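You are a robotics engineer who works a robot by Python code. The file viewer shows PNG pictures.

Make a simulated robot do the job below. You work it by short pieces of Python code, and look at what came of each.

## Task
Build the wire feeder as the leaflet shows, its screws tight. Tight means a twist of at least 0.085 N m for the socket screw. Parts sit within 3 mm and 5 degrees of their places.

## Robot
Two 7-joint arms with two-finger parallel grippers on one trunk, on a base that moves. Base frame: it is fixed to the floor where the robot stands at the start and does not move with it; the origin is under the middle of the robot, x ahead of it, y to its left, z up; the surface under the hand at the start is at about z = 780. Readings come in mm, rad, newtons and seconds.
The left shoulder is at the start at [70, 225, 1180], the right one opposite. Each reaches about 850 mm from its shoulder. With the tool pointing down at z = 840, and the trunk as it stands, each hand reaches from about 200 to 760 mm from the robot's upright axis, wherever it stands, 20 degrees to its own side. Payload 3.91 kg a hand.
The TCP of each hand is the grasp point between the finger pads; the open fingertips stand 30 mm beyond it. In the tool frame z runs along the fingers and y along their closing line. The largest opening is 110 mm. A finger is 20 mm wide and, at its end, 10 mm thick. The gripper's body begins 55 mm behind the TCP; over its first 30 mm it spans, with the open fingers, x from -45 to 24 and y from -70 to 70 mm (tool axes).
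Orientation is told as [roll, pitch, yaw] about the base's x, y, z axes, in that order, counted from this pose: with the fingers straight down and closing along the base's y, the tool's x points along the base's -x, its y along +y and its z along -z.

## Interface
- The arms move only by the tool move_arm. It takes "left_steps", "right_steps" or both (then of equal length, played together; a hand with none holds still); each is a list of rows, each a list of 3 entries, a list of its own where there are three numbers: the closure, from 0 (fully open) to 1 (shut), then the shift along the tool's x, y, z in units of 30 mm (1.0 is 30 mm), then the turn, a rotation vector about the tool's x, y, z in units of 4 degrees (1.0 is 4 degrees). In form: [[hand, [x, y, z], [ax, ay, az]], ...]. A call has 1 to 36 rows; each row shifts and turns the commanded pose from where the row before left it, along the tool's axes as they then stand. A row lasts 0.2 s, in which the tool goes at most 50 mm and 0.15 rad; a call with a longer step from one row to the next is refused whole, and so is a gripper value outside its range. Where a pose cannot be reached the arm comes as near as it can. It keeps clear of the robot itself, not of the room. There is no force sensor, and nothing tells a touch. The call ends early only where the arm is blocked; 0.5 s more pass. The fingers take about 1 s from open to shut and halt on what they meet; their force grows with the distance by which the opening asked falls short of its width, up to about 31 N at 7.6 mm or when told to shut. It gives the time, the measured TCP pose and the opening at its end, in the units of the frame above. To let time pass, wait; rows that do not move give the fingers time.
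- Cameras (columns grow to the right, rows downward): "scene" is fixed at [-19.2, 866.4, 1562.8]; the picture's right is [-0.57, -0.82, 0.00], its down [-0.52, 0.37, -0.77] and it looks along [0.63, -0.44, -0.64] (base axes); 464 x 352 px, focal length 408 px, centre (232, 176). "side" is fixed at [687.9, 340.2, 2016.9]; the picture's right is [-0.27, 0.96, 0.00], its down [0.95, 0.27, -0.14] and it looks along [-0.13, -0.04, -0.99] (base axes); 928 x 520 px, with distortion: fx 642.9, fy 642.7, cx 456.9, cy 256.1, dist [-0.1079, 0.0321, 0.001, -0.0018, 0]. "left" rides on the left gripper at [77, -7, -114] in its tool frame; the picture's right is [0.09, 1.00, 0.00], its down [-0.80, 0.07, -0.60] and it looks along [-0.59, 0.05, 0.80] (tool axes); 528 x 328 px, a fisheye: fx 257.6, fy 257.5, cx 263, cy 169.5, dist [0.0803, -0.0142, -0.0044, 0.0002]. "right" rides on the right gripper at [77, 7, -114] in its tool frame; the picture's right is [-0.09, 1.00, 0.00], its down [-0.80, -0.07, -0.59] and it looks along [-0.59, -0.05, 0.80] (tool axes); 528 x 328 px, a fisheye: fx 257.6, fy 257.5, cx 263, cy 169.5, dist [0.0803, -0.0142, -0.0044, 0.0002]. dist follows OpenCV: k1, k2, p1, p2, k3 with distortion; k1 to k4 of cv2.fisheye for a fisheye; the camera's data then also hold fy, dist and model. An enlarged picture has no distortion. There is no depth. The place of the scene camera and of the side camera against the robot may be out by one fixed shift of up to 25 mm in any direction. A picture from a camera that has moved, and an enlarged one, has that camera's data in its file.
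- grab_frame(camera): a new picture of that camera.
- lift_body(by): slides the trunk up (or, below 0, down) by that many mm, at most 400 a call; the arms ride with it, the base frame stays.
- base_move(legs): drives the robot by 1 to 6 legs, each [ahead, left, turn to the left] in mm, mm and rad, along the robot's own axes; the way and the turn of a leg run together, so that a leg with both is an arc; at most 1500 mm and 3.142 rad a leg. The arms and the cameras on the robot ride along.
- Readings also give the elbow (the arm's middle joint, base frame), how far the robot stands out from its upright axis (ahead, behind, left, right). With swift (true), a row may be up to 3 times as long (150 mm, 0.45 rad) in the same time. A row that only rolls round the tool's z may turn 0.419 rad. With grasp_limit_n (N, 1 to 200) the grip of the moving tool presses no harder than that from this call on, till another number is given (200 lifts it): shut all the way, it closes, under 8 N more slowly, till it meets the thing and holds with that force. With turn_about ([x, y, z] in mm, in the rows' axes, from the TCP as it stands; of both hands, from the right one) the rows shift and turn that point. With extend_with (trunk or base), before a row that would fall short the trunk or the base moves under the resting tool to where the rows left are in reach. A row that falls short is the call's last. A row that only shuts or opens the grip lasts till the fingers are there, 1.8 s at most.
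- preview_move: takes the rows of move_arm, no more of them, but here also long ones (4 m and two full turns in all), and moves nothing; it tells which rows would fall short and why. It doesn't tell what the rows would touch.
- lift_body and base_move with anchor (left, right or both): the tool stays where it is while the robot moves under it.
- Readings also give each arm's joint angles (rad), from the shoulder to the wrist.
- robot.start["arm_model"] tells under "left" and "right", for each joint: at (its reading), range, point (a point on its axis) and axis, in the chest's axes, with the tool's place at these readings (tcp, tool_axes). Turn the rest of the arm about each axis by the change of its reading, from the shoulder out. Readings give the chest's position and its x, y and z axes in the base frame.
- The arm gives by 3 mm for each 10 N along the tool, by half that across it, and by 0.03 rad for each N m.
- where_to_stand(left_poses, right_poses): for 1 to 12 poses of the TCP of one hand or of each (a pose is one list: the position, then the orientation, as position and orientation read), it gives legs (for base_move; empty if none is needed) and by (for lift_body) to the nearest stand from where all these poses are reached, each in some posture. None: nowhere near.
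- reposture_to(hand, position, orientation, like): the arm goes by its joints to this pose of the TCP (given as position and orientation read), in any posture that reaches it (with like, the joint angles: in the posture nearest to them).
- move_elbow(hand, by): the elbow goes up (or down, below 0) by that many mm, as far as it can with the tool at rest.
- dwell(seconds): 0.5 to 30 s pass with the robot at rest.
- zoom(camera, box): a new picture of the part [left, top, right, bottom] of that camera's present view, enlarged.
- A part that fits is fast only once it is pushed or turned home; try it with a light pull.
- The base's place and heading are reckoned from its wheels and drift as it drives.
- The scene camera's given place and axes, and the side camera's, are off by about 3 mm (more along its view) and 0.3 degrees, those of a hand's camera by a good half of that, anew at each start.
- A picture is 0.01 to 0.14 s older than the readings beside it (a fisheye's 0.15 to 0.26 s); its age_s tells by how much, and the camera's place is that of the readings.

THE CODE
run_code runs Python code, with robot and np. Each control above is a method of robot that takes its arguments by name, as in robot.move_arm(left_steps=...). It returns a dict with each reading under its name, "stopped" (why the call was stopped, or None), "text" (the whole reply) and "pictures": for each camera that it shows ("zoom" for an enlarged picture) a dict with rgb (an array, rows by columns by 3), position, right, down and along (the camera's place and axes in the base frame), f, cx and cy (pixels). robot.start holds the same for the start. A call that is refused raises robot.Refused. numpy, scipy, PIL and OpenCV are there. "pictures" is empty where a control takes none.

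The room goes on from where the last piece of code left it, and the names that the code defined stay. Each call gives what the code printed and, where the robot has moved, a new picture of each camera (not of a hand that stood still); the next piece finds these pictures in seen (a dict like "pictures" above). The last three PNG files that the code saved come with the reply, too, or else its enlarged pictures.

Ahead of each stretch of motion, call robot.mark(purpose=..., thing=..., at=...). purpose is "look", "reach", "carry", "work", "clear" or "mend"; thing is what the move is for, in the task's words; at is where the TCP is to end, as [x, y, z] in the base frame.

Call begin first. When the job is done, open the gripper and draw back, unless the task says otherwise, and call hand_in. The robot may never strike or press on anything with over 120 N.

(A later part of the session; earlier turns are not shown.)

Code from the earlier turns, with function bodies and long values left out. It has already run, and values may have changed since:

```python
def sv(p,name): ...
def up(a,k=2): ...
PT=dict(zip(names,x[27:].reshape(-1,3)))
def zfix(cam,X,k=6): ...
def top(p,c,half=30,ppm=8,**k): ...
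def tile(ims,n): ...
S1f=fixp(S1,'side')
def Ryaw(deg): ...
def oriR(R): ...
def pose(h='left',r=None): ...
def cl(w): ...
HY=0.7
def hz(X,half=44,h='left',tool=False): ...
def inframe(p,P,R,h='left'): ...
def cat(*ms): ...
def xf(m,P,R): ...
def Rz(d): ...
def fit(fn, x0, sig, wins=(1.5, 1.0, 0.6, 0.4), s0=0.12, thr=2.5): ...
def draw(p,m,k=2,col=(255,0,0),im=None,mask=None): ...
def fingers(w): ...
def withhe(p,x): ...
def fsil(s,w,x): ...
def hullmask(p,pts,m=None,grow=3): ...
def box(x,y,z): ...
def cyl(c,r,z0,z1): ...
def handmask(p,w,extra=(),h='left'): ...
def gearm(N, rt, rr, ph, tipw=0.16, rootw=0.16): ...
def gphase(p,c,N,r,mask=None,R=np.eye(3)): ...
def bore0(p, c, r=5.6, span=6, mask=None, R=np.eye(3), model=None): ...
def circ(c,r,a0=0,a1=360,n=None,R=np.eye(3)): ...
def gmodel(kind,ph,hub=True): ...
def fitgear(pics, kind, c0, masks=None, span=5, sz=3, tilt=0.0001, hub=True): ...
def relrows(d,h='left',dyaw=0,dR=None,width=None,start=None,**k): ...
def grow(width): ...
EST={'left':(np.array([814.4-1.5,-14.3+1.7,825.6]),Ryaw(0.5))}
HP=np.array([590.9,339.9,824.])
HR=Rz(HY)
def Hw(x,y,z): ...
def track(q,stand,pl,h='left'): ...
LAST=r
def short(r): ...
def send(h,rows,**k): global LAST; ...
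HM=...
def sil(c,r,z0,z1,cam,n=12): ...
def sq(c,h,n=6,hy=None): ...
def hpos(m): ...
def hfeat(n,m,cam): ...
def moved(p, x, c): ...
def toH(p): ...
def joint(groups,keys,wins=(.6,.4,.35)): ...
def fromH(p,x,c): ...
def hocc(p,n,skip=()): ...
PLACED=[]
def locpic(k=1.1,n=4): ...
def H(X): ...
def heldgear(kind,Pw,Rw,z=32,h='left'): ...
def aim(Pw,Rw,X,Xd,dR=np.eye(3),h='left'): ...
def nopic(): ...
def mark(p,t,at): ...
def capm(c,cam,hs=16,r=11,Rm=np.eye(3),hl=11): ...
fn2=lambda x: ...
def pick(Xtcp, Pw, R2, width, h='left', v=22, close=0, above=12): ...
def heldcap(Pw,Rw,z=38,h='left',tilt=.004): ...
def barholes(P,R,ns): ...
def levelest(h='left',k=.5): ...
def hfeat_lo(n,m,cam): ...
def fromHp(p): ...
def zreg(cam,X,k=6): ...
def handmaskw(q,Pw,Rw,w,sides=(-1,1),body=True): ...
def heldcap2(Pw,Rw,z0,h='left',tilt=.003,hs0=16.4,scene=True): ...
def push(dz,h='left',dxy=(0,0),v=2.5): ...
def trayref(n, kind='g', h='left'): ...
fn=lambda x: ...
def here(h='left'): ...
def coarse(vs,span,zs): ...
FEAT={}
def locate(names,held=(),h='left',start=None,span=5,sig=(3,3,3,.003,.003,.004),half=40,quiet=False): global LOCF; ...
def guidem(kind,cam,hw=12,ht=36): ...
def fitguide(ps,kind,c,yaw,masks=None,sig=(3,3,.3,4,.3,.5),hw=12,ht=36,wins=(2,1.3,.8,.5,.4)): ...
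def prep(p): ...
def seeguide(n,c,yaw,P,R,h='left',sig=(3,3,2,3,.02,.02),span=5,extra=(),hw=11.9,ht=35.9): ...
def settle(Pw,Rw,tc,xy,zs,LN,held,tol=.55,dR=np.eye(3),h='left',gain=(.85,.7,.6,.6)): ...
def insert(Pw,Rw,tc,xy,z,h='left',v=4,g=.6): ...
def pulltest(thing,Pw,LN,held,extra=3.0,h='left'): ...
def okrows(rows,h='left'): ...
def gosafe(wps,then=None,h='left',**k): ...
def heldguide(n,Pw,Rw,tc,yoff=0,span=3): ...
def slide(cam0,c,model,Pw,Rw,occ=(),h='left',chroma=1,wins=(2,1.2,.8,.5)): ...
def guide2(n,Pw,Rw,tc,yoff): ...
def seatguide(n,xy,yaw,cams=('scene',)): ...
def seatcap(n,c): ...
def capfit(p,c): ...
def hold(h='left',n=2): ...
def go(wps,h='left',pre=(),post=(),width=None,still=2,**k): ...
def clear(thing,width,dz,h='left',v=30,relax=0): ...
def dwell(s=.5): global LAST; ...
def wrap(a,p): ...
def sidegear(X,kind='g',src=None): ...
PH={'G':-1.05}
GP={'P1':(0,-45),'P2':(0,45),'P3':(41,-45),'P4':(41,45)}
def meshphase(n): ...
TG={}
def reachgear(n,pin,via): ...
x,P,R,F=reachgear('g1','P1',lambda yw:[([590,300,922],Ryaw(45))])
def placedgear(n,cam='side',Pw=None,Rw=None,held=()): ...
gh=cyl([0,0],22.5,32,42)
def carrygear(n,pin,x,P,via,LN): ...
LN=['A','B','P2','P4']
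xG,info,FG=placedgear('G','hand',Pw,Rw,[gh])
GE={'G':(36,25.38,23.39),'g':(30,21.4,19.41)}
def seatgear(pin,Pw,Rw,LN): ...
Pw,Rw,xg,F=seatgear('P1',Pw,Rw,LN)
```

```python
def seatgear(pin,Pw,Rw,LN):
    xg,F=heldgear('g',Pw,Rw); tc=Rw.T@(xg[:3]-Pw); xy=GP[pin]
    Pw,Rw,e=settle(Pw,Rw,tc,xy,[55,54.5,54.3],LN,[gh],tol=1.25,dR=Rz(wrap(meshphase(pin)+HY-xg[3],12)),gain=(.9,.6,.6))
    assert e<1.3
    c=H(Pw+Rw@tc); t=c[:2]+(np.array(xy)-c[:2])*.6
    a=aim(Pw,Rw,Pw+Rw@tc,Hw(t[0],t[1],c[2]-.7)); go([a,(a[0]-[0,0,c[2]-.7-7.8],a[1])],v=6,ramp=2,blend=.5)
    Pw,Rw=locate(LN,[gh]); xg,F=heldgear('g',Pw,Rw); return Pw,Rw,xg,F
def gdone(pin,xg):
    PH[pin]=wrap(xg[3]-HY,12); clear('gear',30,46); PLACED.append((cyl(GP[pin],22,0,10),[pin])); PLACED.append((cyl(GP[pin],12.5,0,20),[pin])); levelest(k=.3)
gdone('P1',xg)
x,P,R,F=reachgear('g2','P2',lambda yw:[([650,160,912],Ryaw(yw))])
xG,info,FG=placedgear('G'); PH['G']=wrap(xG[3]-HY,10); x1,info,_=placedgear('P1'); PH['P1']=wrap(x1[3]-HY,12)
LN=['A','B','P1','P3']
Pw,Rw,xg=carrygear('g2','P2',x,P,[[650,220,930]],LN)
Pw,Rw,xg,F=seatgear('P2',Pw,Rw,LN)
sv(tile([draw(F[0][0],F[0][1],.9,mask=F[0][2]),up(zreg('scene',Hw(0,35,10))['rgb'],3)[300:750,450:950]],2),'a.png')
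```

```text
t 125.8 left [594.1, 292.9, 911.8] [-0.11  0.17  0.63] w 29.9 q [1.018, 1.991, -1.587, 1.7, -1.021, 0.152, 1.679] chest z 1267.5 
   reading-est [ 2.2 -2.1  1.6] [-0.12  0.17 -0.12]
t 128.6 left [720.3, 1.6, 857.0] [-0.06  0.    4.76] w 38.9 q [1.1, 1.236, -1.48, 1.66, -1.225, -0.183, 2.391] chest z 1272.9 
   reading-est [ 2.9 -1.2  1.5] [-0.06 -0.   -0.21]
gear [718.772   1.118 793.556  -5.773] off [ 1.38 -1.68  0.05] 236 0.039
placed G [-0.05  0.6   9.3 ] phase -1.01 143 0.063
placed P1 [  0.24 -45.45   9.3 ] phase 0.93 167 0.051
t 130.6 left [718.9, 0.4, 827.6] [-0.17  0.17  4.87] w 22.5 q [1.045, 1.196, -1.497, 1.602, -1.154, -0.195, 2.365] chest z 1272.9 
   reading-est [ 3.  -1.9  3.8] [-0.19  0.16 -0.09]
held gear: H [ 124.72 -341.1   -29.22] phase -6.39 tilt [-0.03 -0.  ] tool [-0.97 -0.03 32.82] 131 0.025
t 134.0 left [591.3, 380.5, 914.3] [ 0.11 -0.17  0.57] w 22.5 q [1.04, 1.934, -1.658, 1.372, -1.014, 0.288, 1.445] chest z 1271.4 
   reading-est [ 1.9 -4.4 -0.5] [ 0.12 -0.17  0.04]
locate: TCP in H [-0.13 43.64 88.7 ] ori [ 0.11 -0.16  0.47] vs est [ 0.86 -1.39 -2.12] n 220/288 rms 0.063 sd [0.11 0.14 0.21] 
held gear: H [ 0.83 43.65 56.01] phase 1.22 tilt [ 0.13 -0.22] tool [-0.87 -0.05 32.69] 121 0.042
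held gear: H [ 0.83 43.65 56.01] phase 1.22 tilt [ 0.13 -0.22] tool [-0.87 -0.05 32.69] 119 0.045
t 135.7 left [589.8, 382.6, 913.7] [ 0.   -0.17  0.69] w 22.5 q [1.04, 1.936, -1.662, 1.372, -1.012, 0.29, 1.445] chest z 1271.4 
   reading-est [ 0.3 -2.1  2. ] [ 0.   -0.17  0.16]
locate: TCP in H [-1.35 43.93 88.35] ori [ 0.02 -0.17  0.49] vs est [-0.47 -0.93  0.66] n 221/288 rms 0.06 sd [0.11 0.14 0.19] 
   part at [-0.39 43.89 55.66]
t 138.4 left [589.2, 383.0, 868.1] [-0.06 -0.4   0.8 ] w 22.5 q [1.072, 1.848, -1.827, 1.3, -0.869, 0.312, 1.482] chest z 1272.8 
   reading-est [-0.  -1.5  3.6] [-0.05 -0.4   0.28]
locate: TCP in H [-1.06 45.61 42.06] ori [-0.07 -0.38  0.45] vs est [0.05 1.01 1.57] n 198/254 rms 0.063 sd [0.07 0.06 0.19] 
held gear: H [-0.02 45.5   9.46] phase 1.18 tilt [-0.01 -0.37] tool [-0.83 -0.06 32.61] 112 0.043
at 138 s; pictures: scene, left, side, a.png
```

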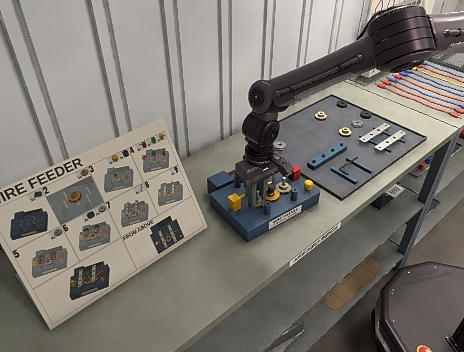

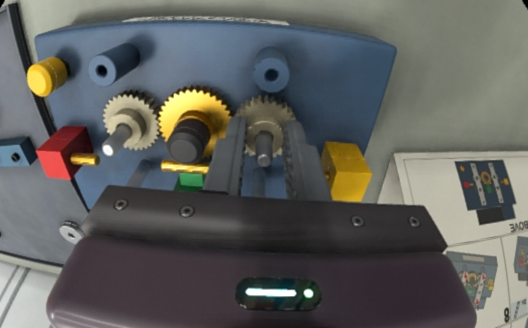

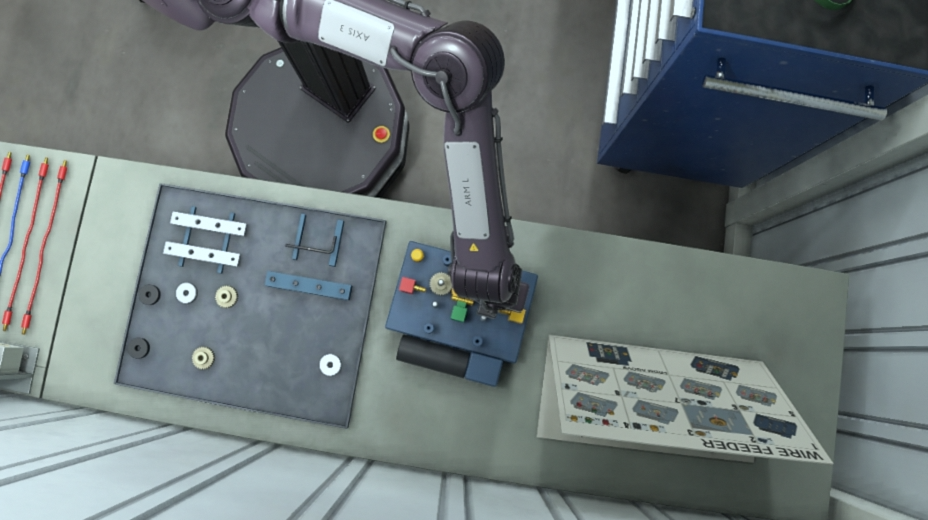

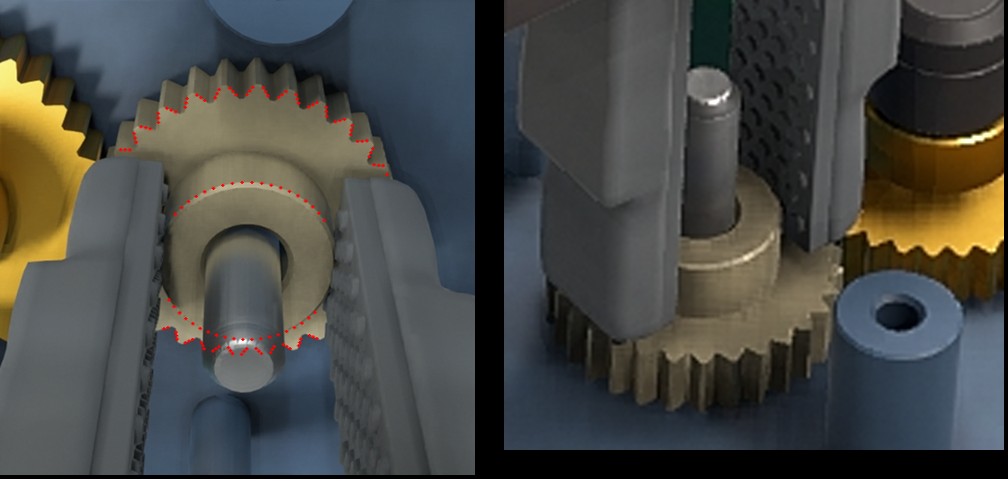

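```python
def pinfeat(n,z0):
    c=np.array(hpos(HM)[n],float); FEAT[n]=(c,lambda cam,c=c:cat(circ(c,HM['rf'],n=20),sil(c,HM['rpin'],z0,c[2]-5,cam,12)))
gdone('P2',xg); pinfeat('P1',21); pinfeat('P2',21)
x,P,R,F=reachgear('g3','P3',lambda yw:[([670,130,914],Ryaw(yw))])
for n in('P1','P2'): x1,info,_=placedgear(n); PH[n]=wrap(x1[3]-HY,12)
LN=['A','B','P1','P2','P4']
Pw,Rw,xg=carrygear('g3','P3',x,P,[[670,160,930]],LN)
Pw,Rw,xg,F=seatgear('P3',Pw,Rw,LN)
sv(tile([draw(F[0][0],F[0][1],.9,mask=F[0][2]),locpic(.55,3)],2),'a.png')
```

```text
t 140.5 left [589.5, 382.9, 912.0] [-0.11 -0.34  0.69] w 29.6 q [1.056, 1.936, -1.674, 1.363, -1.016, 0.29, 1.435] chest z 1272.7 
   reading-est [ 0.3 -1.6  1.5] [-0.11 -0.34  0.16]
t 144.4 left [724.3, -96.8, 857.9] [ 0.17  0.23 -2.81] w 37.7 q [1.169, 0.984, -1.499, 1.614, -1.312, -0.23, 2.463] chest z 1268.9 
   reading-est [-0.1  0.5  2.4] [0.18 0.22 0.11]
gear [725.466 -98.153 794.545   2.151] off [ 1.03 -0.85  1.08] 232 0.034
placed P1 [  0.24 -45.45   9.3 ] phase 0.94 167 0.052
placed P2 [ 0.18 45.75  9.3 ] phase 1.23 167 0.058
t 146.1 left [725.3, -100.8, 826.5] [-0.29 -0.17 -2.92] w 22.5 q [1.114, 0.949, -1.517, 1.546, -1.232, -0.255, 2.419] chest z 1268.9 
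   reading-est [-0.3 -2.1  2.7] [-0.29 -0.16 -0.01]
held gear: H [ 128.67 -442.5   -29.12] phase 1.76 tilt [-0.39 -0.04] tool [ 0.42 -0.05 31.62] 135 0.022
t 149.6 left [632.0, 293.5, 912.9] [0.29 0.17 0.4 ] w 22.5 q [1.093, 1.878, -1.573, 1.573, -1.11, 0.133, 1.655] chest z 1269.1 
   reading-est [-0.9 -2.  -0.7] [0.29 0.17 0.02]
locate: TCP in H [ 39.44 -44.62  87.52] ori [0.25 0.34 0.33] vs est [-1.98  0.31 -2.1 ] n 193/257 rms 0.059 sd [0.12 0.16 0.23] 
held gear: H [ 38.91 -44.53  55.71] phase 5.01 tilt [-0.02  0.32] tool [ 0.34 -0.05 31.81] 123 0.033
held gear: H [ 38.92 -44.53  55.71] phase 5.0 tilt [-0.02  0.32] tool [ 0.33 -0.05 31.81] 121 0.035
t 151.4 left [633.9, 292.6, 911.8] [0.29 0.29 0.4 ] w 22.5 q [1.091, 1.868, -1.567, 1.562, -1.115, 0.133, 1.656] chest z 1269.1 
   reading-est [ 1.1 -2.8  1. ] [ 0.28  0.29 -0.05]
locate: TCP in H [ 43.13 -45.71  87.18] ori [0.27 0.32 0.32] vs est [ 1.83 -0.65  0.37] n 164/247 rms 0.057 sd [0.13 0.17 0.24] 
   part at [ 42.62 -45.61  55.37]
t 152.3 left [633.8, 292.2, 912.3] [0.29 0.29 0.4 ] w 22.5 q [1.091, 1.868, -1.571, 1.566, -1.11, 0.133, 1.658] chest z 1269.1 
   reading-est [ 0.2 -2.9  2. ] [ 0.28  0.29 -0.05]
locate: TCP in H [ 42.28 -46.19  86.08] ori [0.27 0.32 0.3 ] vs est [ 0.13 -0.84 -0.23] n 179/249 rms 0.056 sd [0.13 0.16 0.23] 
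   part at [ 41.77 -46.09  54.27]
t 153.2 left [634.2, 293.3, 910.9] [0.29 0.29 0.4 ] w 22.5 q [1.091, 1.868, -1.573, 1.564, -1.11, 0.133, 1.656] chest z 1269.1 
   reading-est [ 0.9 -1.6  0.8] [ 0.28  0.29 -0.05]
locate: TCP in H [ 42.11 -45.79  85.89] ori [0.27 0.32 0.31] vs est [ 0.29 -0.25 -0.22] n 169/249 rms 0.055 sd [0.13 0.16 0.24] 
   part at [ 41.6  -45.69  54.08]
t 155.7 left [632.7, 293.8, 866.0] [ 0.   -0.11  0.4 ] w 22.5 q [1.047, 1.798, -1.679, 1.506, -0.951, 0.15, 1.679] chest z 1269.1 
   reading-est [-0.5 -1.2  2.4] [ 0.   -0.11 -0.05]
locate: TCP in H [ 41.29 -44.55  40.45] ori [ 0.02 -0.05  0.34] vs est [-0.47  0.82  0.84] n 196/248 rms 0.052 sd [0.07 0.06 0.23] 
held gear: H [ 40.92 -44.58   8.77] phase 5.08 tilt [-0.11  0.03] tool [ 0.4  -0.05 31.69] 110 0.036
at 156 s; pictures: scene, left, side, a.png
```

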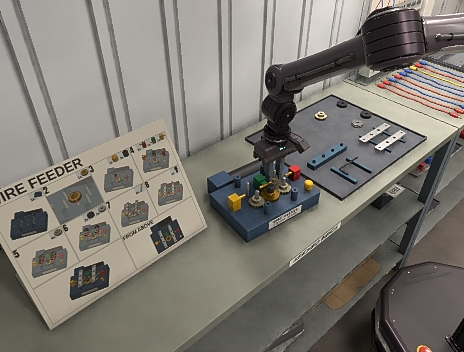

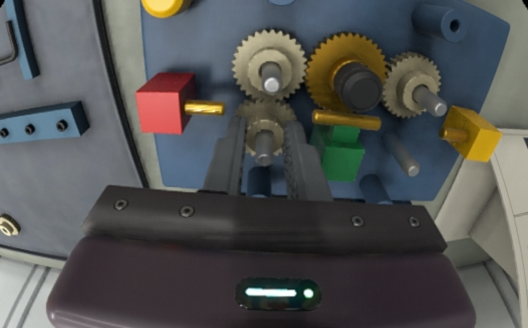

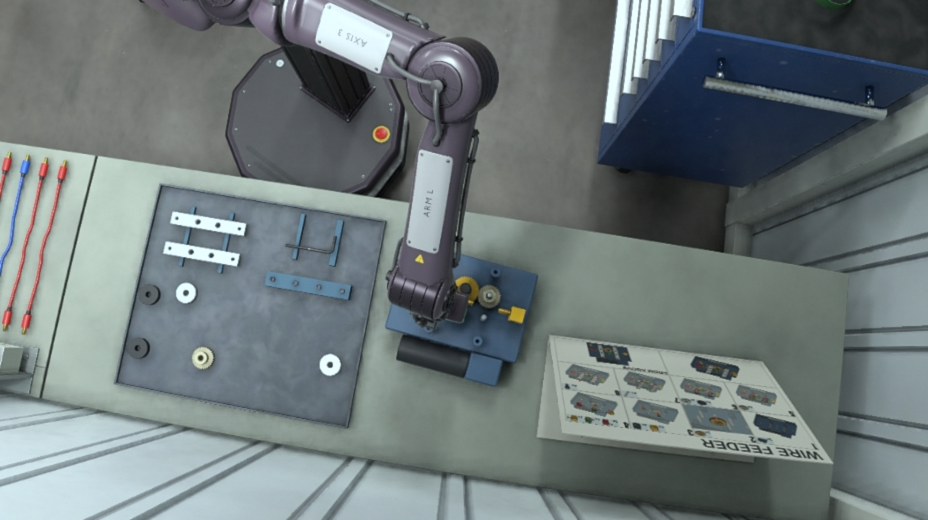

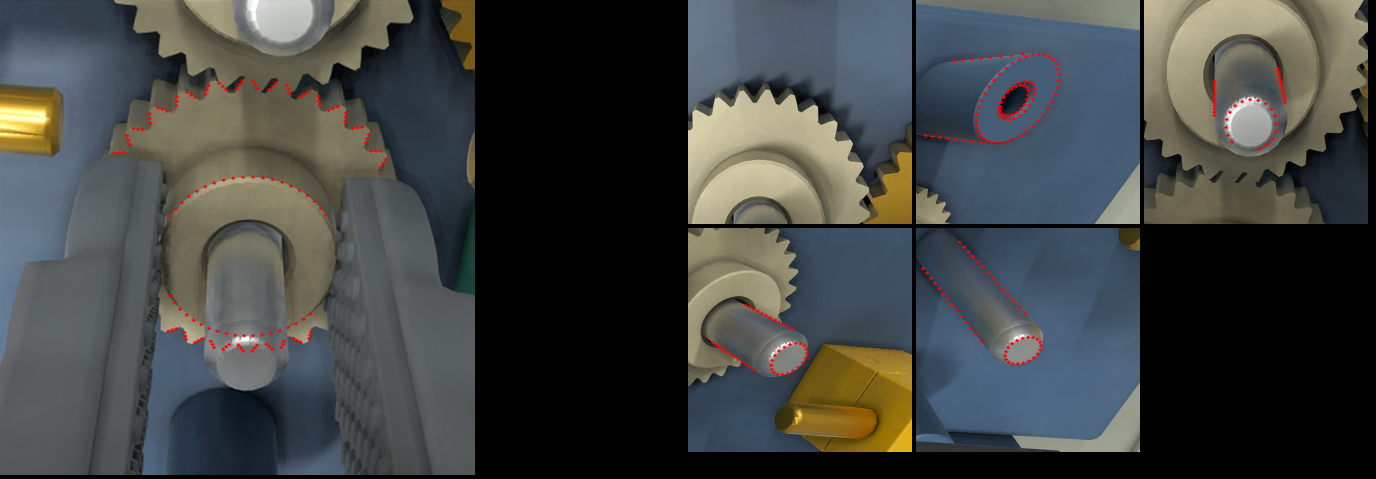

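```python
gdone('P3',xg); pinfeat('P3',21)
x,P,R,F=reachgear('g4','P4',lambda yw:[([720,130,914],Ryaw(yw))])
LN=['A','B','P1','P2','P3']
Pw,Rw,xg=carrygear('g4','P4',x,P,[[720,170,930]],LN)
for i in range(5):
    dwell(.5); print(LAST['time_s'],LAST['left_position'],LAST['chest position']); Pw,Rw=locate(LN,[gh])
nopic()
```

```text
t 157.5 left [634.7, 291.5, 911.3] [-0.11 -0.11  0.4 ] w 29.9 q [1.105, 1.871, -1.574, 1.566, -1.115, 0.136, 1.655] chest z 1266.2 
   reading-est [ 1.5 -3.5  1.7] [-0.11 -0.12 -0.05]
t 161.2 left [848.0, -106.8, 856.6] [0.   0.17 6.42] w 38.0 q [1.274, 0.66, -1.545, 0.918, -1.3, -0.091, 2.276] chest z 1271.8 
   reading-est [-0.1 -2.6  1.1] [-0.02  0.17  0.19]
gear [ 849.296 -106.014  795.182   -0.902] off [ 1.24 -1.79  1.68] 235 0.03
t 163.8 left [848.4, -104.0, 825.1] [0.06 0.23 6.36] w 22.7 q [1.264, 0.62, -1.63, 0.852, -1.229, -0.031, 2.267] chest z 1268.4 
   reading-est [-1.  -0.6 -0.7] [0.03 0.23 0.13]
held gear: H [ 252.78 -446.95  -30.08] phase -1.71 tilt [-0.03 -0.14] tool [-0.85 -0.04 31.17] 130 0.024
t 168.5 left [634.1, 384.5, 915.7] [0.34 0.34 0.86] w 22.7 q [1.192, 1.801, -1.662, 1.189, -1.169, 0.241, 1.37] chest z 1268.5 
   reading-est [ 3.6 -0.9  2.5] [0.34 0.35 0.09]
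locate: TCP in H [43.26 44.84 92.11] ori [0.27 0.38 0.67] vs est [ 3.12 -0.16  2.94] n 112/168 rms 0.049 sd [0.15 0.17 0.27] 
held gear: H [43.98 44.96 60.77] phase 4.57 tilt [ 0.12 -0.06] tool [-0.92 -0.04 31.34] 117 0.037
169.8 [634.2, 384.5, 915.7] [191.0, -218.3, 1268.5]
locate: TCP in H [43.21 44.84 92.13] ori [0.28 0.38 0.69] vs est [ 3.07 -0.16  2.96] n 122/168 rms 0.051 sd [0.14 0.17 0.27] 
170.3 [634.2, 384.5, 915.7] [191.0, -218.3, 1268.5]
locate: TCP in H [43.2  44.81 92.16] ori [0.35 0.39 0.7 ] vs est [ 3.06 -0.19  2.99] n 108/168 rms 0.052 sd [0.16 0.17 0.28] 
170.8 [634.2, 384.6, 915.7] [191.0, -218.3, 1268.5]
locate: TCP in H [43.22 44.85 92.16] ori [0.32 0.39 0.7 ] vs est [ 3.08 -0.15  2.99] n 119/168 rms 0.055 sd [0.15 0.17 0.27] 
171.3 [634.2, 384.5, 915.7] [191.0, -218.3, 1268.5]
locate: TCP in H [43.21 44.87 92.13] ori [0.27 0.38 0.69] vs est [ 3.06 -0.13  2.96] n 120/168 rms 0.051 sd [0.15 0.17 0.27] 
171.9 [634.2, 384.5, 915.7] [191.0, -218.3, 1268.5]
locate: TCP in H [43.19 44.86 92.13] ori [0.27 0.37 0.69] vs est [ 3.05 -0.14  2.96] n 124/168 rms 0.052 sd [0.15 0.17 0.28]
at 172 s; pictures: scene, left, side, z.png
```

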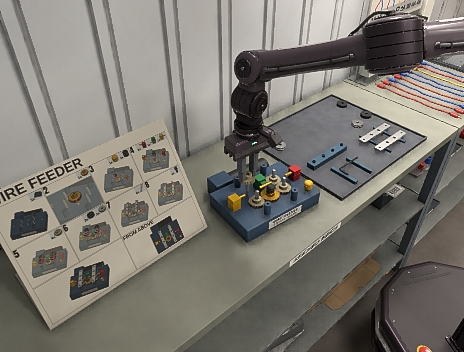

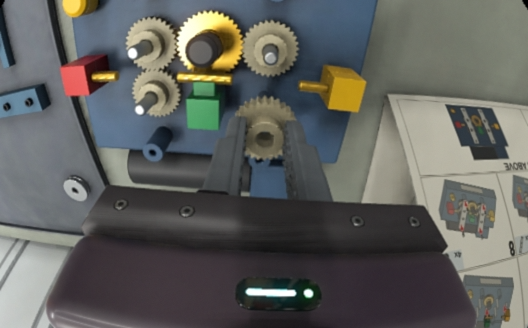

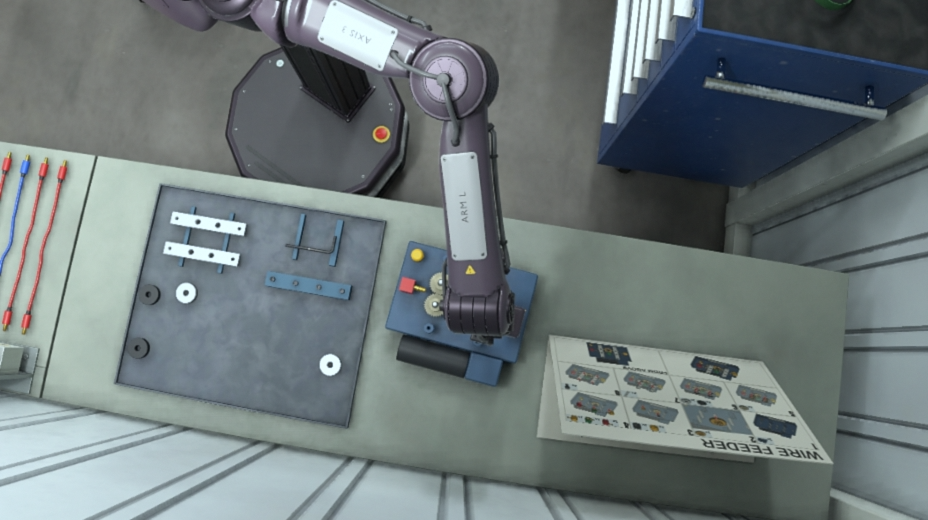

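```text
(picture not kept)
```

```python
Pw,Rw,xg,F=seatgear('P4',Pw,Rw,LN)
ims=[]
for n in ['w1','w2','k1','k2']:
    X=PT[n].copy(); X[2]=795.4; ims.append(top(zfix('side',X),X,26,7))
sv(tile([draw(F[0][0],F[0][1],.7,mask=F[0][2])]+ims[:3],4),'a.png')
```

```text
held gear: H [43.9  44.97 60.81] phase 4.58 tilt [ 0.12 -0.05] tool [-0.91 -0.04 31.31] 118 0.035
t 173.1 left [629.9, 385.0, 911.5] [0.34 0.34 0.86] w 22.7 q [1.187, 1.803, -1.681, 1.19, -1.147, 0.25, 1.375] chest z 1268.5 
   reading-est [-1.  -0.3  1.2] [ 0.34  0.35 -0.1 ]
locate: TCP in H [39.77 46.39 86.48] ori [0.36 0.37 0.71] vs est [-0.84  1.5   0.16] n 143/197 rms 0.065 sd [0.15 0.15 0.33] 
   part at [40.47 46.55 55.16]
t 174.0 left [630.0, 384.3, 910.1] [0.34 0.34 0.86] w 22.7 q [1.185, 1.801, -1.684, 1.192, -1.141, 0.25, 1.379] chest z 1268.5 
   reading-est [-0.4 -1.5  0.3] [ 0.34  0.35 -0.1 ]
locate: TCP in H [40.42 45.97 85.56] ori [0.35 0.33 0.68] vs est [ 0.33  0.52 -0.26] n 142/192 rms 0.057 sd [0.13 0.15 0.26] 
   part at [41.14 46.13 54.24]
t 176.5 left [630.2, 383.7, 864.1] [0.29 0.34 0.86] w 22.7 q [1.141, 1.724, -1.815, 1.143, -0.972, 0.316, 1.449] chest z 1268.4 
   reading-est [-0.5 -2.   1. ] [ 0.28  0.35 -0.1 ]
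locate: TCP in H [40.13 45.04 40.16] ori [0.29 0.37 0.75] vs est [-0.2  -0.25  1.04] n 179/209 rms 0.055 sd [0.06 0.05 0.23] 
held gear: H [40.82 45.16  8.87] phase 4.62 tilt [ 0.09 -0.02] tool [-0.89 -0.04 31.28] 100 0.034
at 177 s; pictures: scene, left, side, a.png
```

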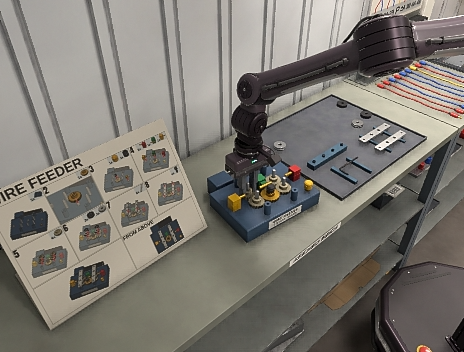

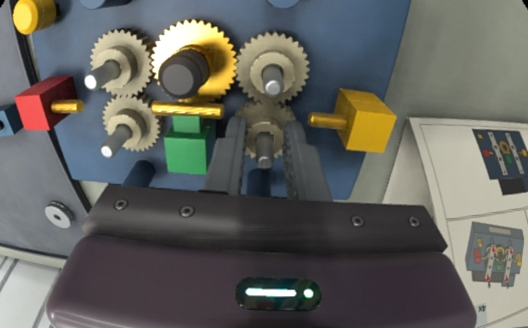

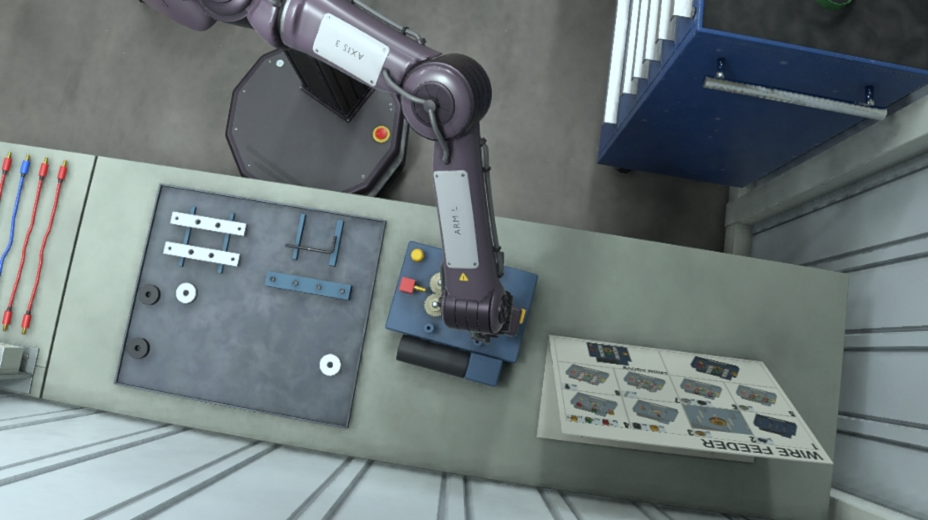

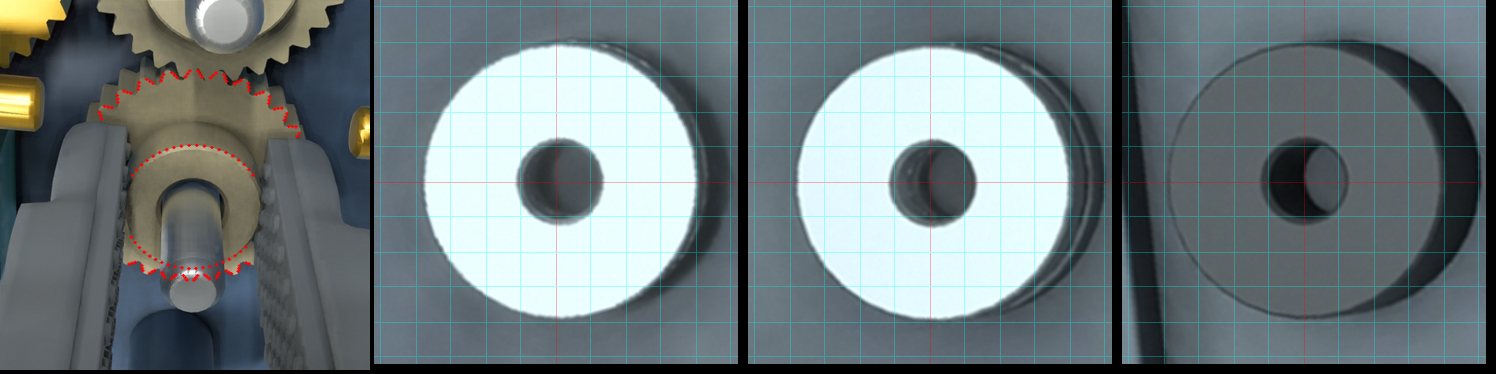

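```python
gdone('P4',xg); pinfeat('P4',21)
def rollm(cam,ro=20.,rf=19.5,rb=6.2,ht=12.):
    a=np.degrees(np.arctan2(cam[1],cam[0]))
    return cat(circ([0,0,ht-.5],ro,a+100,a+260,n=40),circ([0,0,ht],rf,a-70,a+70,n=36),circ([0,0,ht],rb,n=30),circ([0,0,.5],ro,a-55,a+55,n=28))
def fitroll(ps,c,ks=None,sig=(3,3,3,.01,.01,.01,.01),d0=(20,19.5,6.2,12),span=0,wins=(1.2,.8,.5,.35)):
    ks=ks or [None]*len(ps); cams=[p['position']-c for p in ps]
    if span: c=c-coarse([(ps[0],xf(rollm(cams[0],*d0),c,np.eye(3)),ks[0])],span,[0])
    fn=lambda x:[(p,xf(rollm(cm,*x[3:7]),x[:3],np.eye(3)),k) for p,cm,k in zip(ps,cams,ks)]
    x,info=fit(fn,[*c,*d0],sig,wins=wins,thr=1.8); return x,info,fn(x)
TR={}
for n in ['w1','w2','k1','k2']:
    c=np.array([*PT[n][:2],783.4]); x,info,F=fitroll([zfix('side',c),zfix('scene',c)],c,sig=(2,2,.5,.3,.3,.3,.5)); TR[n]=x[:3]; print(n,x.round(2),info['n'],info['rms'])
def reachroll(n,yw,via):
    X=TR[n]; mark('reach','roll',X+[0,0,33])
    gosafe(via+[(X+[0,0,100],Ryaw(yw)),(X+[0,0,64],Ryaw(yw))],then=[(X+[0,0,33],Ryaw(yw))],width=56,blend=18,ramp=3,still=0); dwell(.5)
    P,R=pose(); p=hz(X+[0,0,8],48); q=inframe(p,P,R)
    x,info,F=fitroll([q],X+(P-EST['left'][0])*[.5,.5,.5],[handmask(p,LAST['left_width'])],span=5,d0=RD[n[0]])
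    print('roll',x[:3],'off',(x[:3]-X).round(2),info['n'],info['rms'],info['sd'][:3]); return x,P,R,F
RD={'k':(20,19.5,6.2,12),'w':(20,19.5,6.2,12)}
x,P,R,F=reachroll('k1',-86,[([690,150,914],Ryaw(-35))])
sv(draw(F[0][0],F[0][1],1.3,mask=F[0][2]),'a.png')
```

```text
t 178.3 left [630.1, 385.1, 910.0] [0.17 0.29 0.92] w 29.8 q [1.157, 1.805, -1.665, 1.196, -1.136, 0.26, 1.384] chest z 1267.1 
   reading-est [-0.6 -0.6  0.9] [ 0.17  0.29 -0.04]
w1 [791.8  134.27 782.59  19.44  19.51   6.17  11.4 ] 186 0.083
w2 [ 739.72 -175.07  783.17   19.6    19.36    6.21   12.29] 249 0.105
k1 [ 763.37 -246.79  783.27   19.94   19.37    6.26   11.42] 249 0.104
k2 [ 867.11 -233.6   782.89   19.99   19.38    5.43   11.33] 236 0.095
t 184.0 left [763.6, -249.2, 846.1] [ -0.17   0.17 -86.12] w 55.5 q [1.349, 0.459, -1.744, 1.166, -1.244, -0.079, 1.129] chest z 1272.2 
   reading-est [ 0.2 -2.4 -1.2] [ 0.16  0.18 -0.12]
roll [ 764.229 -247.098  781.816] off [ 0.86 -0.31 -1.45] 113 0.069 [0.064 0.132 0.31 ]
at 185 s; pictures: scene, left, side, a.png
```

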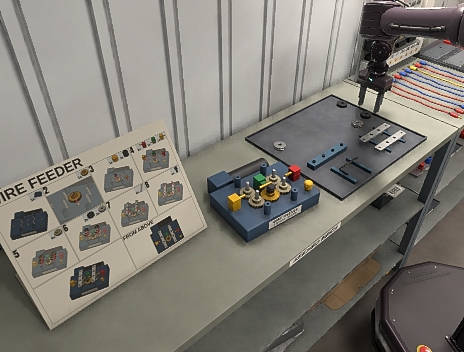

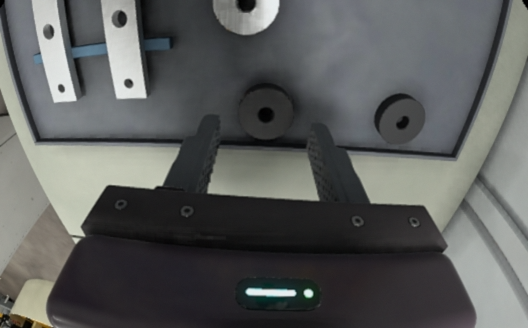

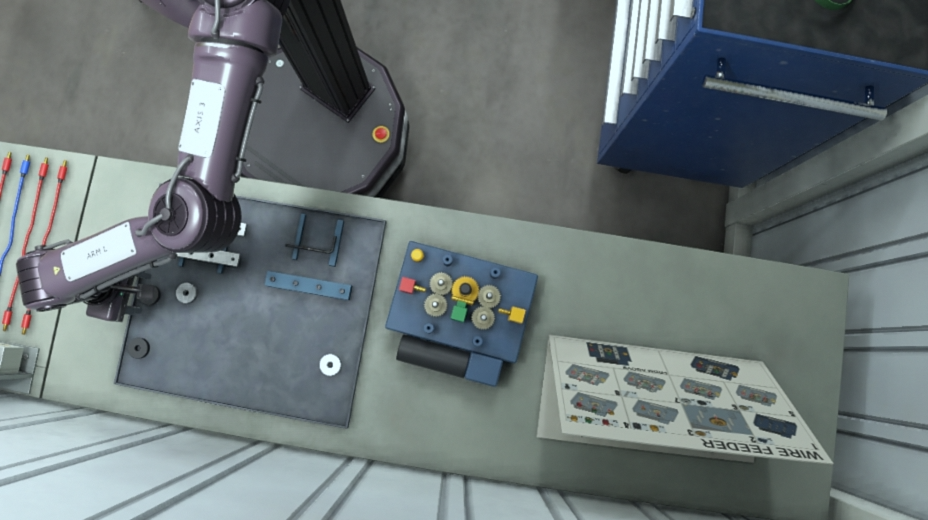

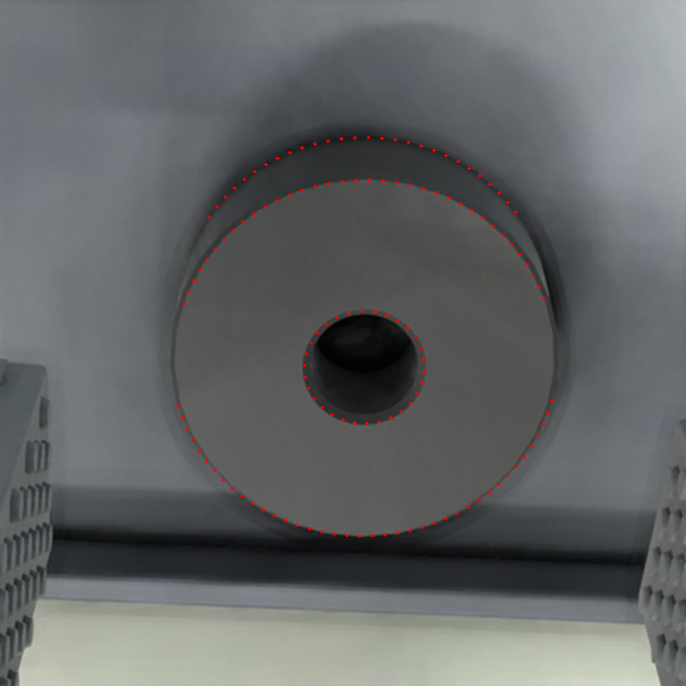

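```python
def heldroll(kind,Pw,Rw,tc,span=2.5,free=False):
    p=hz([0,0,26],50,tool=True); q=inframe(p,Pw,Rw); k=handmask(p,LAST['left_width'])
    x,info,F=fitroll([q],Pw+Rw@tc,[k],span=span,d0=RD[kind],sig=(2,2,.05,.3,.3,.3,.5) if free else (2,2,1.5,.01,.01,.01,.01))
    print('held roll H',H(x[:3]).round(2),'tool',(Rw.T@(x[:3]-Pw)).round(2),x[3:].round(2),info['n'],info['rms']); return x,F
rh=cyl([0,0],21,21,33.5)
def carryroll(n,pin,x,P,yw,via,LN,dz=0):
    pick(x[:3]+[0,0,33+dz],P,EST['left'][1],52)
    assert 37.5<LAST['left_width']<40
    P,R=pose(); xr,F=heldroll(n[0],P,R,np.array([0,0,33.])); tc=R.T@(xr[:3]-P)
    EST['left']=(TR[n]-R@tc,EST['left'][1]); levelest(k=.4); P,R=EST['left']
    T=Hw(*GP[pin],43+6)-Ryaw(yw)@tc; mark('carry','roll',T-[0,0,30])
    gosafe([(P+[0,0,55],R)]+via+[(T+[0,0,22],Ryaw(yw)),(T,Ryaw(yw))],blend=18,ramp=3,still=0); dwell(.7)
    Pw,Rw=locate(LN,[rh]); xr,F=heldroll(n[0],Pw,Rw,tc)
    c,F2=slide(F[0][0]['position'],xr[:3],lambda cam:xf(rollm(cam-xr[:3],*xr[3:7]),xr[:3],np.eye(3)),Pw,Rw,chroma=0)
    print('  -> H',H(c).round(2),'tool',(Rw.T@(c-Pw)).round(2)); return Pw,Rw,xr,c,F+F2
def topfeat(n,xy,z,hw=12): FEAT[n]=(np.array([*xy,z]),lambda cam:sq([*xy,z],hw,12))
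LN=['A','C','P1']
Pw,Rw,xr,c,F=carryroll('k1','P3',x,P,HY-90,[([720,-60,900],Ryaw(-87)),([660,190,925],Ryaw(-89))],LN,dz=.8)
sv(tile([locpic(.6,2),draw(F[0][0],F[0][1],.9,mask=F[0][2]),draw(F[1][0],F[1][1],3,mask=F[1][2])[260:790,450:950]],3),'a.png')
```

```text
t 186.4 left [762.9, -247.6, 816.7] [ -0.06   0.11 -86.12] w 38.4 q [1.312, 0.435, -1.794, 1.112, -1.169, -0.068, 1.11] chest z 1271.9 
   reading-est [-1.  -2.9  0. ] [ 0.11  0.07 -0.12]
held roll H [ 164.91 -589.99  -40.65] tool [-0.5   0.11 33.35] [20.  19.5  6.2 12. ] 113 0.062
t 191.0 left [633.3, 295.6, 905.5] [  0.     0.23 -89.32] w 38.4 q [1.424, 1.881, -1.798, 1.532, -1.201, 0.054, 0.021] chest z 1268.0 
   reading-est [ 1.  -0.3 -0.8] [ 0.23  0.   -0.02]
locate: TCP in H [ 40.23 -42.07  81.2 ] ori [  0.     0.21 -89.43] vs est [-0.68  2.42 -1.15] n 183/220 rms 0.058 sd [0.12 0.15 0.1 ] 
held roll H [ 40.35 -42.43  47.86] tool [-0.47  0.12 33.34] [20.  19.5  6.2 12. ] 114 0.053
slide [-2.42] 76 0.122 [0.11]
  -> H [ 40.23 -41.31  50.01] tool [ 0.65 -0.01 31.19]
at 192 s; pictures: scene, left, side, a.png
```

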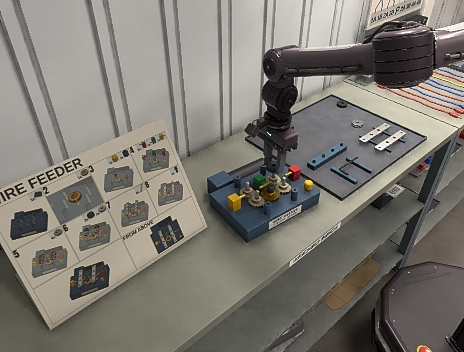

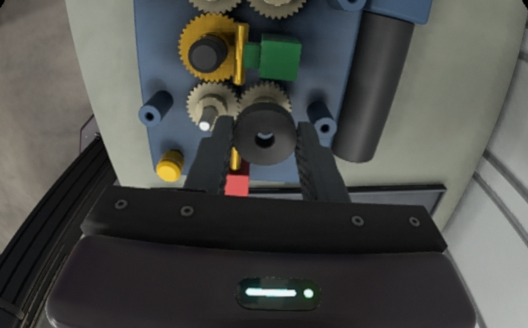

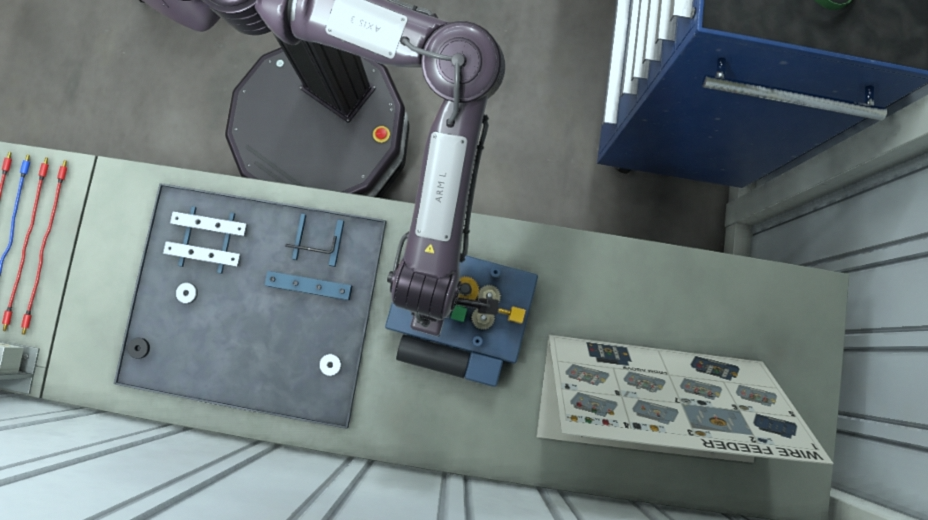

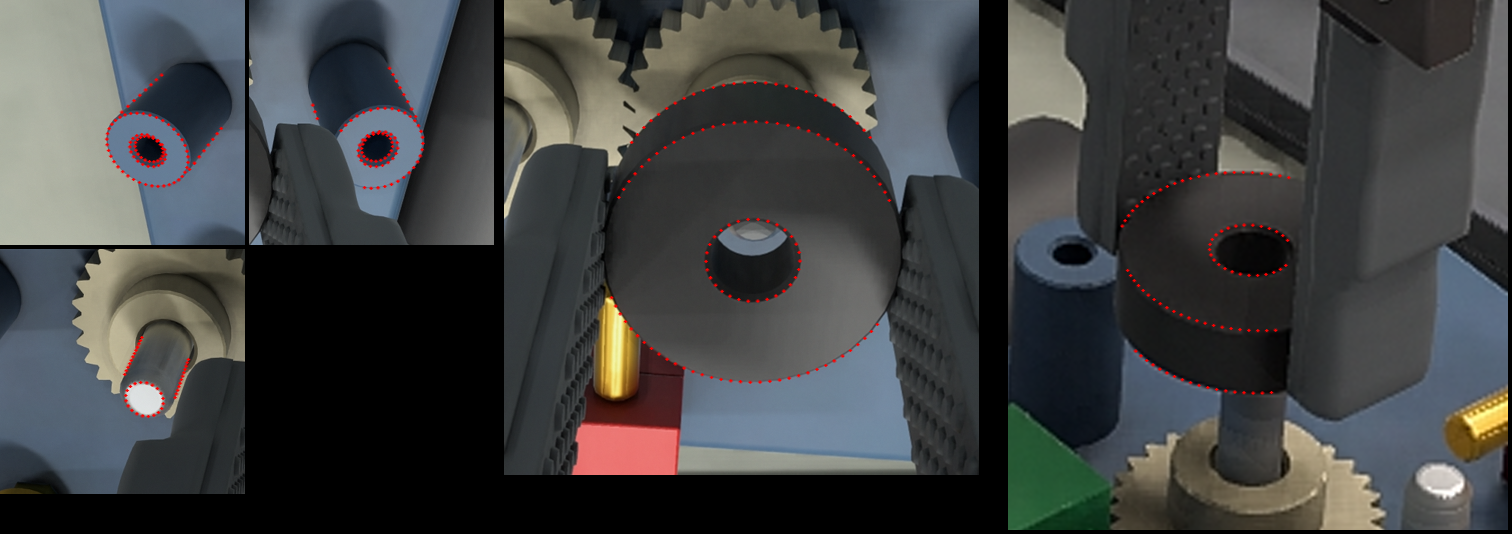

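```python
RD['k']=tuple(np.array([20,19.5,6.2,12])*.9855); RD['w']=RD['k']
def seatroll(kind,pin,Pw,Rw,c,LN):
    tc=Rw.T@(c-Pw); xy=GP[pin]
    Pw,Rw,e=settle(Pw,Rw,tc,xy,[45.2,44.7,44.5],LN,[rh],tol=1.15,gain=(.9,.6,.6)); assert e<1.3
    c=H(Pw+Rw@tc); t=c[:2]+(np.array(xy)-c[:2])*.6
    a=aim(Pw,Rw,Pw+Rw@tc,Hw(t[0],t[1],c[2]-.7)); go([a,(a[0]-[0,0,c[2]-.7-18.1],a[1])],v=5,ramp=2,blend=.5)
    Pw,Rw=locate(LN,[rh]); xr,F=heldroll(kind,Pw,Rw,tc,span=0); return Pw,Rw,xr,F
Pw,Rw,xr,F=seatroll('k','P3',Pw,Rw,c,LN)
sv(tile([draw(F[0][0],F[0][1],.9,mask=F[0][2]),up(zreg('scene',Hw(41,-45,25))['rgb'],3)[300:750,450:950]],2),'a.png')
```

```text
t 193.0 left [634.8, 291.6, 902.1] [  0.     0.23 -89.32] w 38.4 q [1.421, 1.869, -1.812, 1.532, -1.183, 0.054, 0.033] chest z 1268.0 
   reading-est [ 2.4 -3.4  1.7] [ 0.23  0.   -0.02]
locate: TCP in H [ 42.16 -45.52  75.91] ori [ -0.04   0.21 -89.41] vs est [ 1.24 -0.11 -0.48] n 180/222 rms 0.056 sd [0.11 0.14 0.1 ] 
   part at [ 42.14 -44.75  44.72]
t 193.9 left [633.6, 292.0, 901.2] [  0.     0.23 -89.32] w 38.4 q [1.419, 1.871, -1.813, 1.536, -1.182, 0.052, 0.035] chest z 1268.0 
   reading-est [ 0.7 -2.7  1.3] [ 0.23  0.   -0.02]
locate: TCP in H [ 41.41 -45.96  75.53] ori [  0.05   0.21 -89.39] vs est [-0.07 -0.29 -0.36] n 180/223 rms 0.06 sd [0.12 0.14 0.1 ] 
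   part at [ 41.43 -45.2   44.34]
t 196.0 left [633.2, 291.9, 877.1] [  0.     0.34 -89.21] w 38.4 q [1.393, 1.834, -1.881, 1.51, -1.087, 0.068, 0.051] chest z 1268.0 
   reading-est [ 0.6 -2.7  3.8] [0.34 0.   0.09]
locate: TCP in H [ 40.5  -45.87  51.04] ori [  0.08   0.31 -89.37] vs est [-0.65 -0.03  1.74] n 156/182 rms 0.058 sd [0.09 0.09 0.09] 
held roll H [ 40.53 -45.09  19.8 ] tool [ 0.62 -0.02 31.24] [19.71 19.22  6.11 11.83] 109 0.053
at 196 s; pictures: scene, left, side, a.png
```

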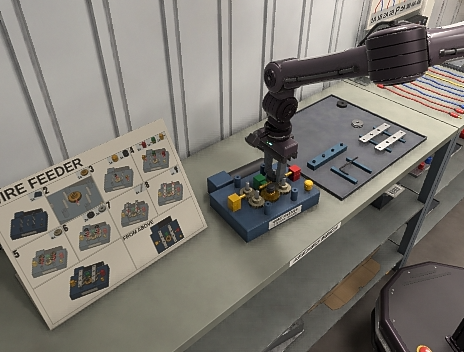

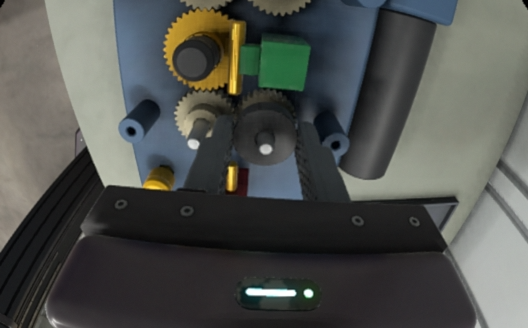

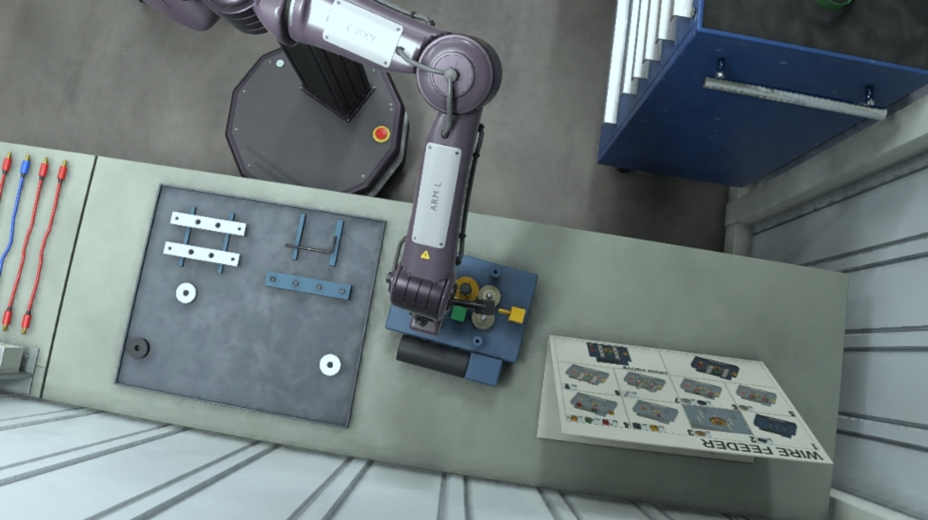

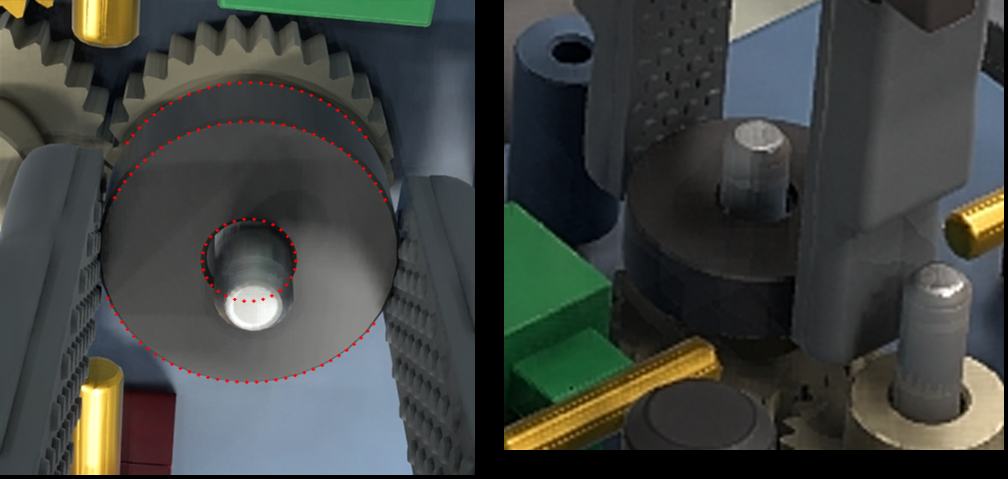

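```python
def rdone(pin,w=43.5):
    clear('roll',w,38,v=22); PLACED.append((cyl(GP[pin],20.5,19,32),[pin])); pinfeat(pin,33); levelest(k=.3)
rdone('P3')
x,P,R,F=reachroll('k2',-86,[([720,110,912],Ryaw(-88))])
LN=['B','D','P2']
Pw,Rw,xr,c,F=carryroll('k2','P4',x,P,HY-90,[([780,-40,900],Ryaw(-87)),([680,230,928],Ryaw(-89))],LN)
c=(c+xr[:3])/2
Pw,Rw,xr,F2=seatroll('k','P4',Pw,Rw,c,LN)
sv(tile([draw(F2[0][0],F2[0][1],.9,mask=F2[0][2]),up(zreg('scene',Hw(41,45,25))['rgb'],3)[300:750,450:950]],2),'a.png')
```

```text
t 198.0 left [632.8, 293.1, 913.3] [ -0.11   0.34 -89.21] w 43.3 q [1.396, 1.887, -1.759, 1.55, -1.213, 0.056, 0.033] chest z 1268.0 
   reading-est [ 0.2 -1.5  2. ] [0.34 0.12 0.09]
t 202.2 left [871.4, -238.9, 847.9] [ -0.17   0.17 -85.71] w 55.4 q [1.367, 0.047, -2.162, 0.286, -1.159, 0.494, 0.831] chest z 1269.7 
   reading-est [ 4.3 -5.3  1. ] [0.16 0.18 0.29]
roll [ 868.208 -233.257  784.961] off [1.1  0.34 2.07] 122 0.059 [0.053 0.114 0.305]
t 205.2 left [867.2, -232.8, 819.8] [  0.11  -0.23 -86.23] w 38.2 q [1.309, 0.038, -2.206, 0.255, -1.086, 0.518, 0.855] chest z 1270.5 
   reading-est [ 3.3 -4.6  2.8] [-0.22 -0.13 -0.23]
held roll H [ 269.23 -575.48  -38.1 ] tool [ 0.69 -0.09 33.9 ] [19.71 19.22  6.11 11.83] 105 0.059
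t 211.9 left [628.5, 388.1, 910.6] [  0.34  -0.06 -89.32] w 38.2 q [1.501, 1.806, -1.92, 1.143, -1.187, 0.183, -0.265] chest z 1278.8 
   reading-est [-2.9  3.4  3.7] [-0.05 -0.34 -0.02]
locate: TCP in H [36.96 50.85 83.98] ori [  0.14   0.05 -89.35] vs est [-4.2   6.48  1.08] n 173/203 rms 0.061 sd [0.15 0.16 0.1 ] 
held roll H [37.03 51.4  49.59] tool [ 0.52 -0.02 34.4 ] [19.71 19.22  6.11 11.83] 115 0.059
slide [0.09] 66 0.123 [0.11]
  -> H [37.03 51.36 49.51] tool [ 0.48 -0.02 34.47]
t 214.0 left [631.3, 381.0, 905.6] [  0.23   0.06 -89.32] w 38.2 q [1.499, 1.798, -1.934, 1.161, -1.169, 0.183, -0.237] chest z 1278.9 
   reading-est [ 0.4 -4.5  2. ] [ 0.06 -0.23 -0.02]
locate: TCP in H [40.05 43.8  80.03] ori [  0.09   0.04 -89.33] vs est [-0.47 -1.31  0.4 ] n 192/228 rms 0.057 sd [0.12 0.15 0.1 ] 
   part at [40.08 44.33 45.6 ]
t 216.1 left [632.1, 382.4, 880.0] [  0.23  -0.06 -89.32] w 38.2 q [1.47, 1.749, -2.033, 1.127, -1.054, 0.246, -0.195] chest z 1280.1 
   reading-est [ 1.1 -2.2  3.5] [-0.05 -0.23 -0.02]
locate: TCP in H [40.7 44.3 54.2] ori [  0.14  -0.06 -89.42] vs est [0.1  0.1  1.67] n 153/189 rms 0.057 sd [0.1  0.1  0.09] 
held roll H [40.71 44.78 19.77] tool [ 0.52 -0.07 34.43] [19.71 19.22  6.11 11.83] 110 0.05
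at 216 s; pictures: scene, left, side, a.png
```

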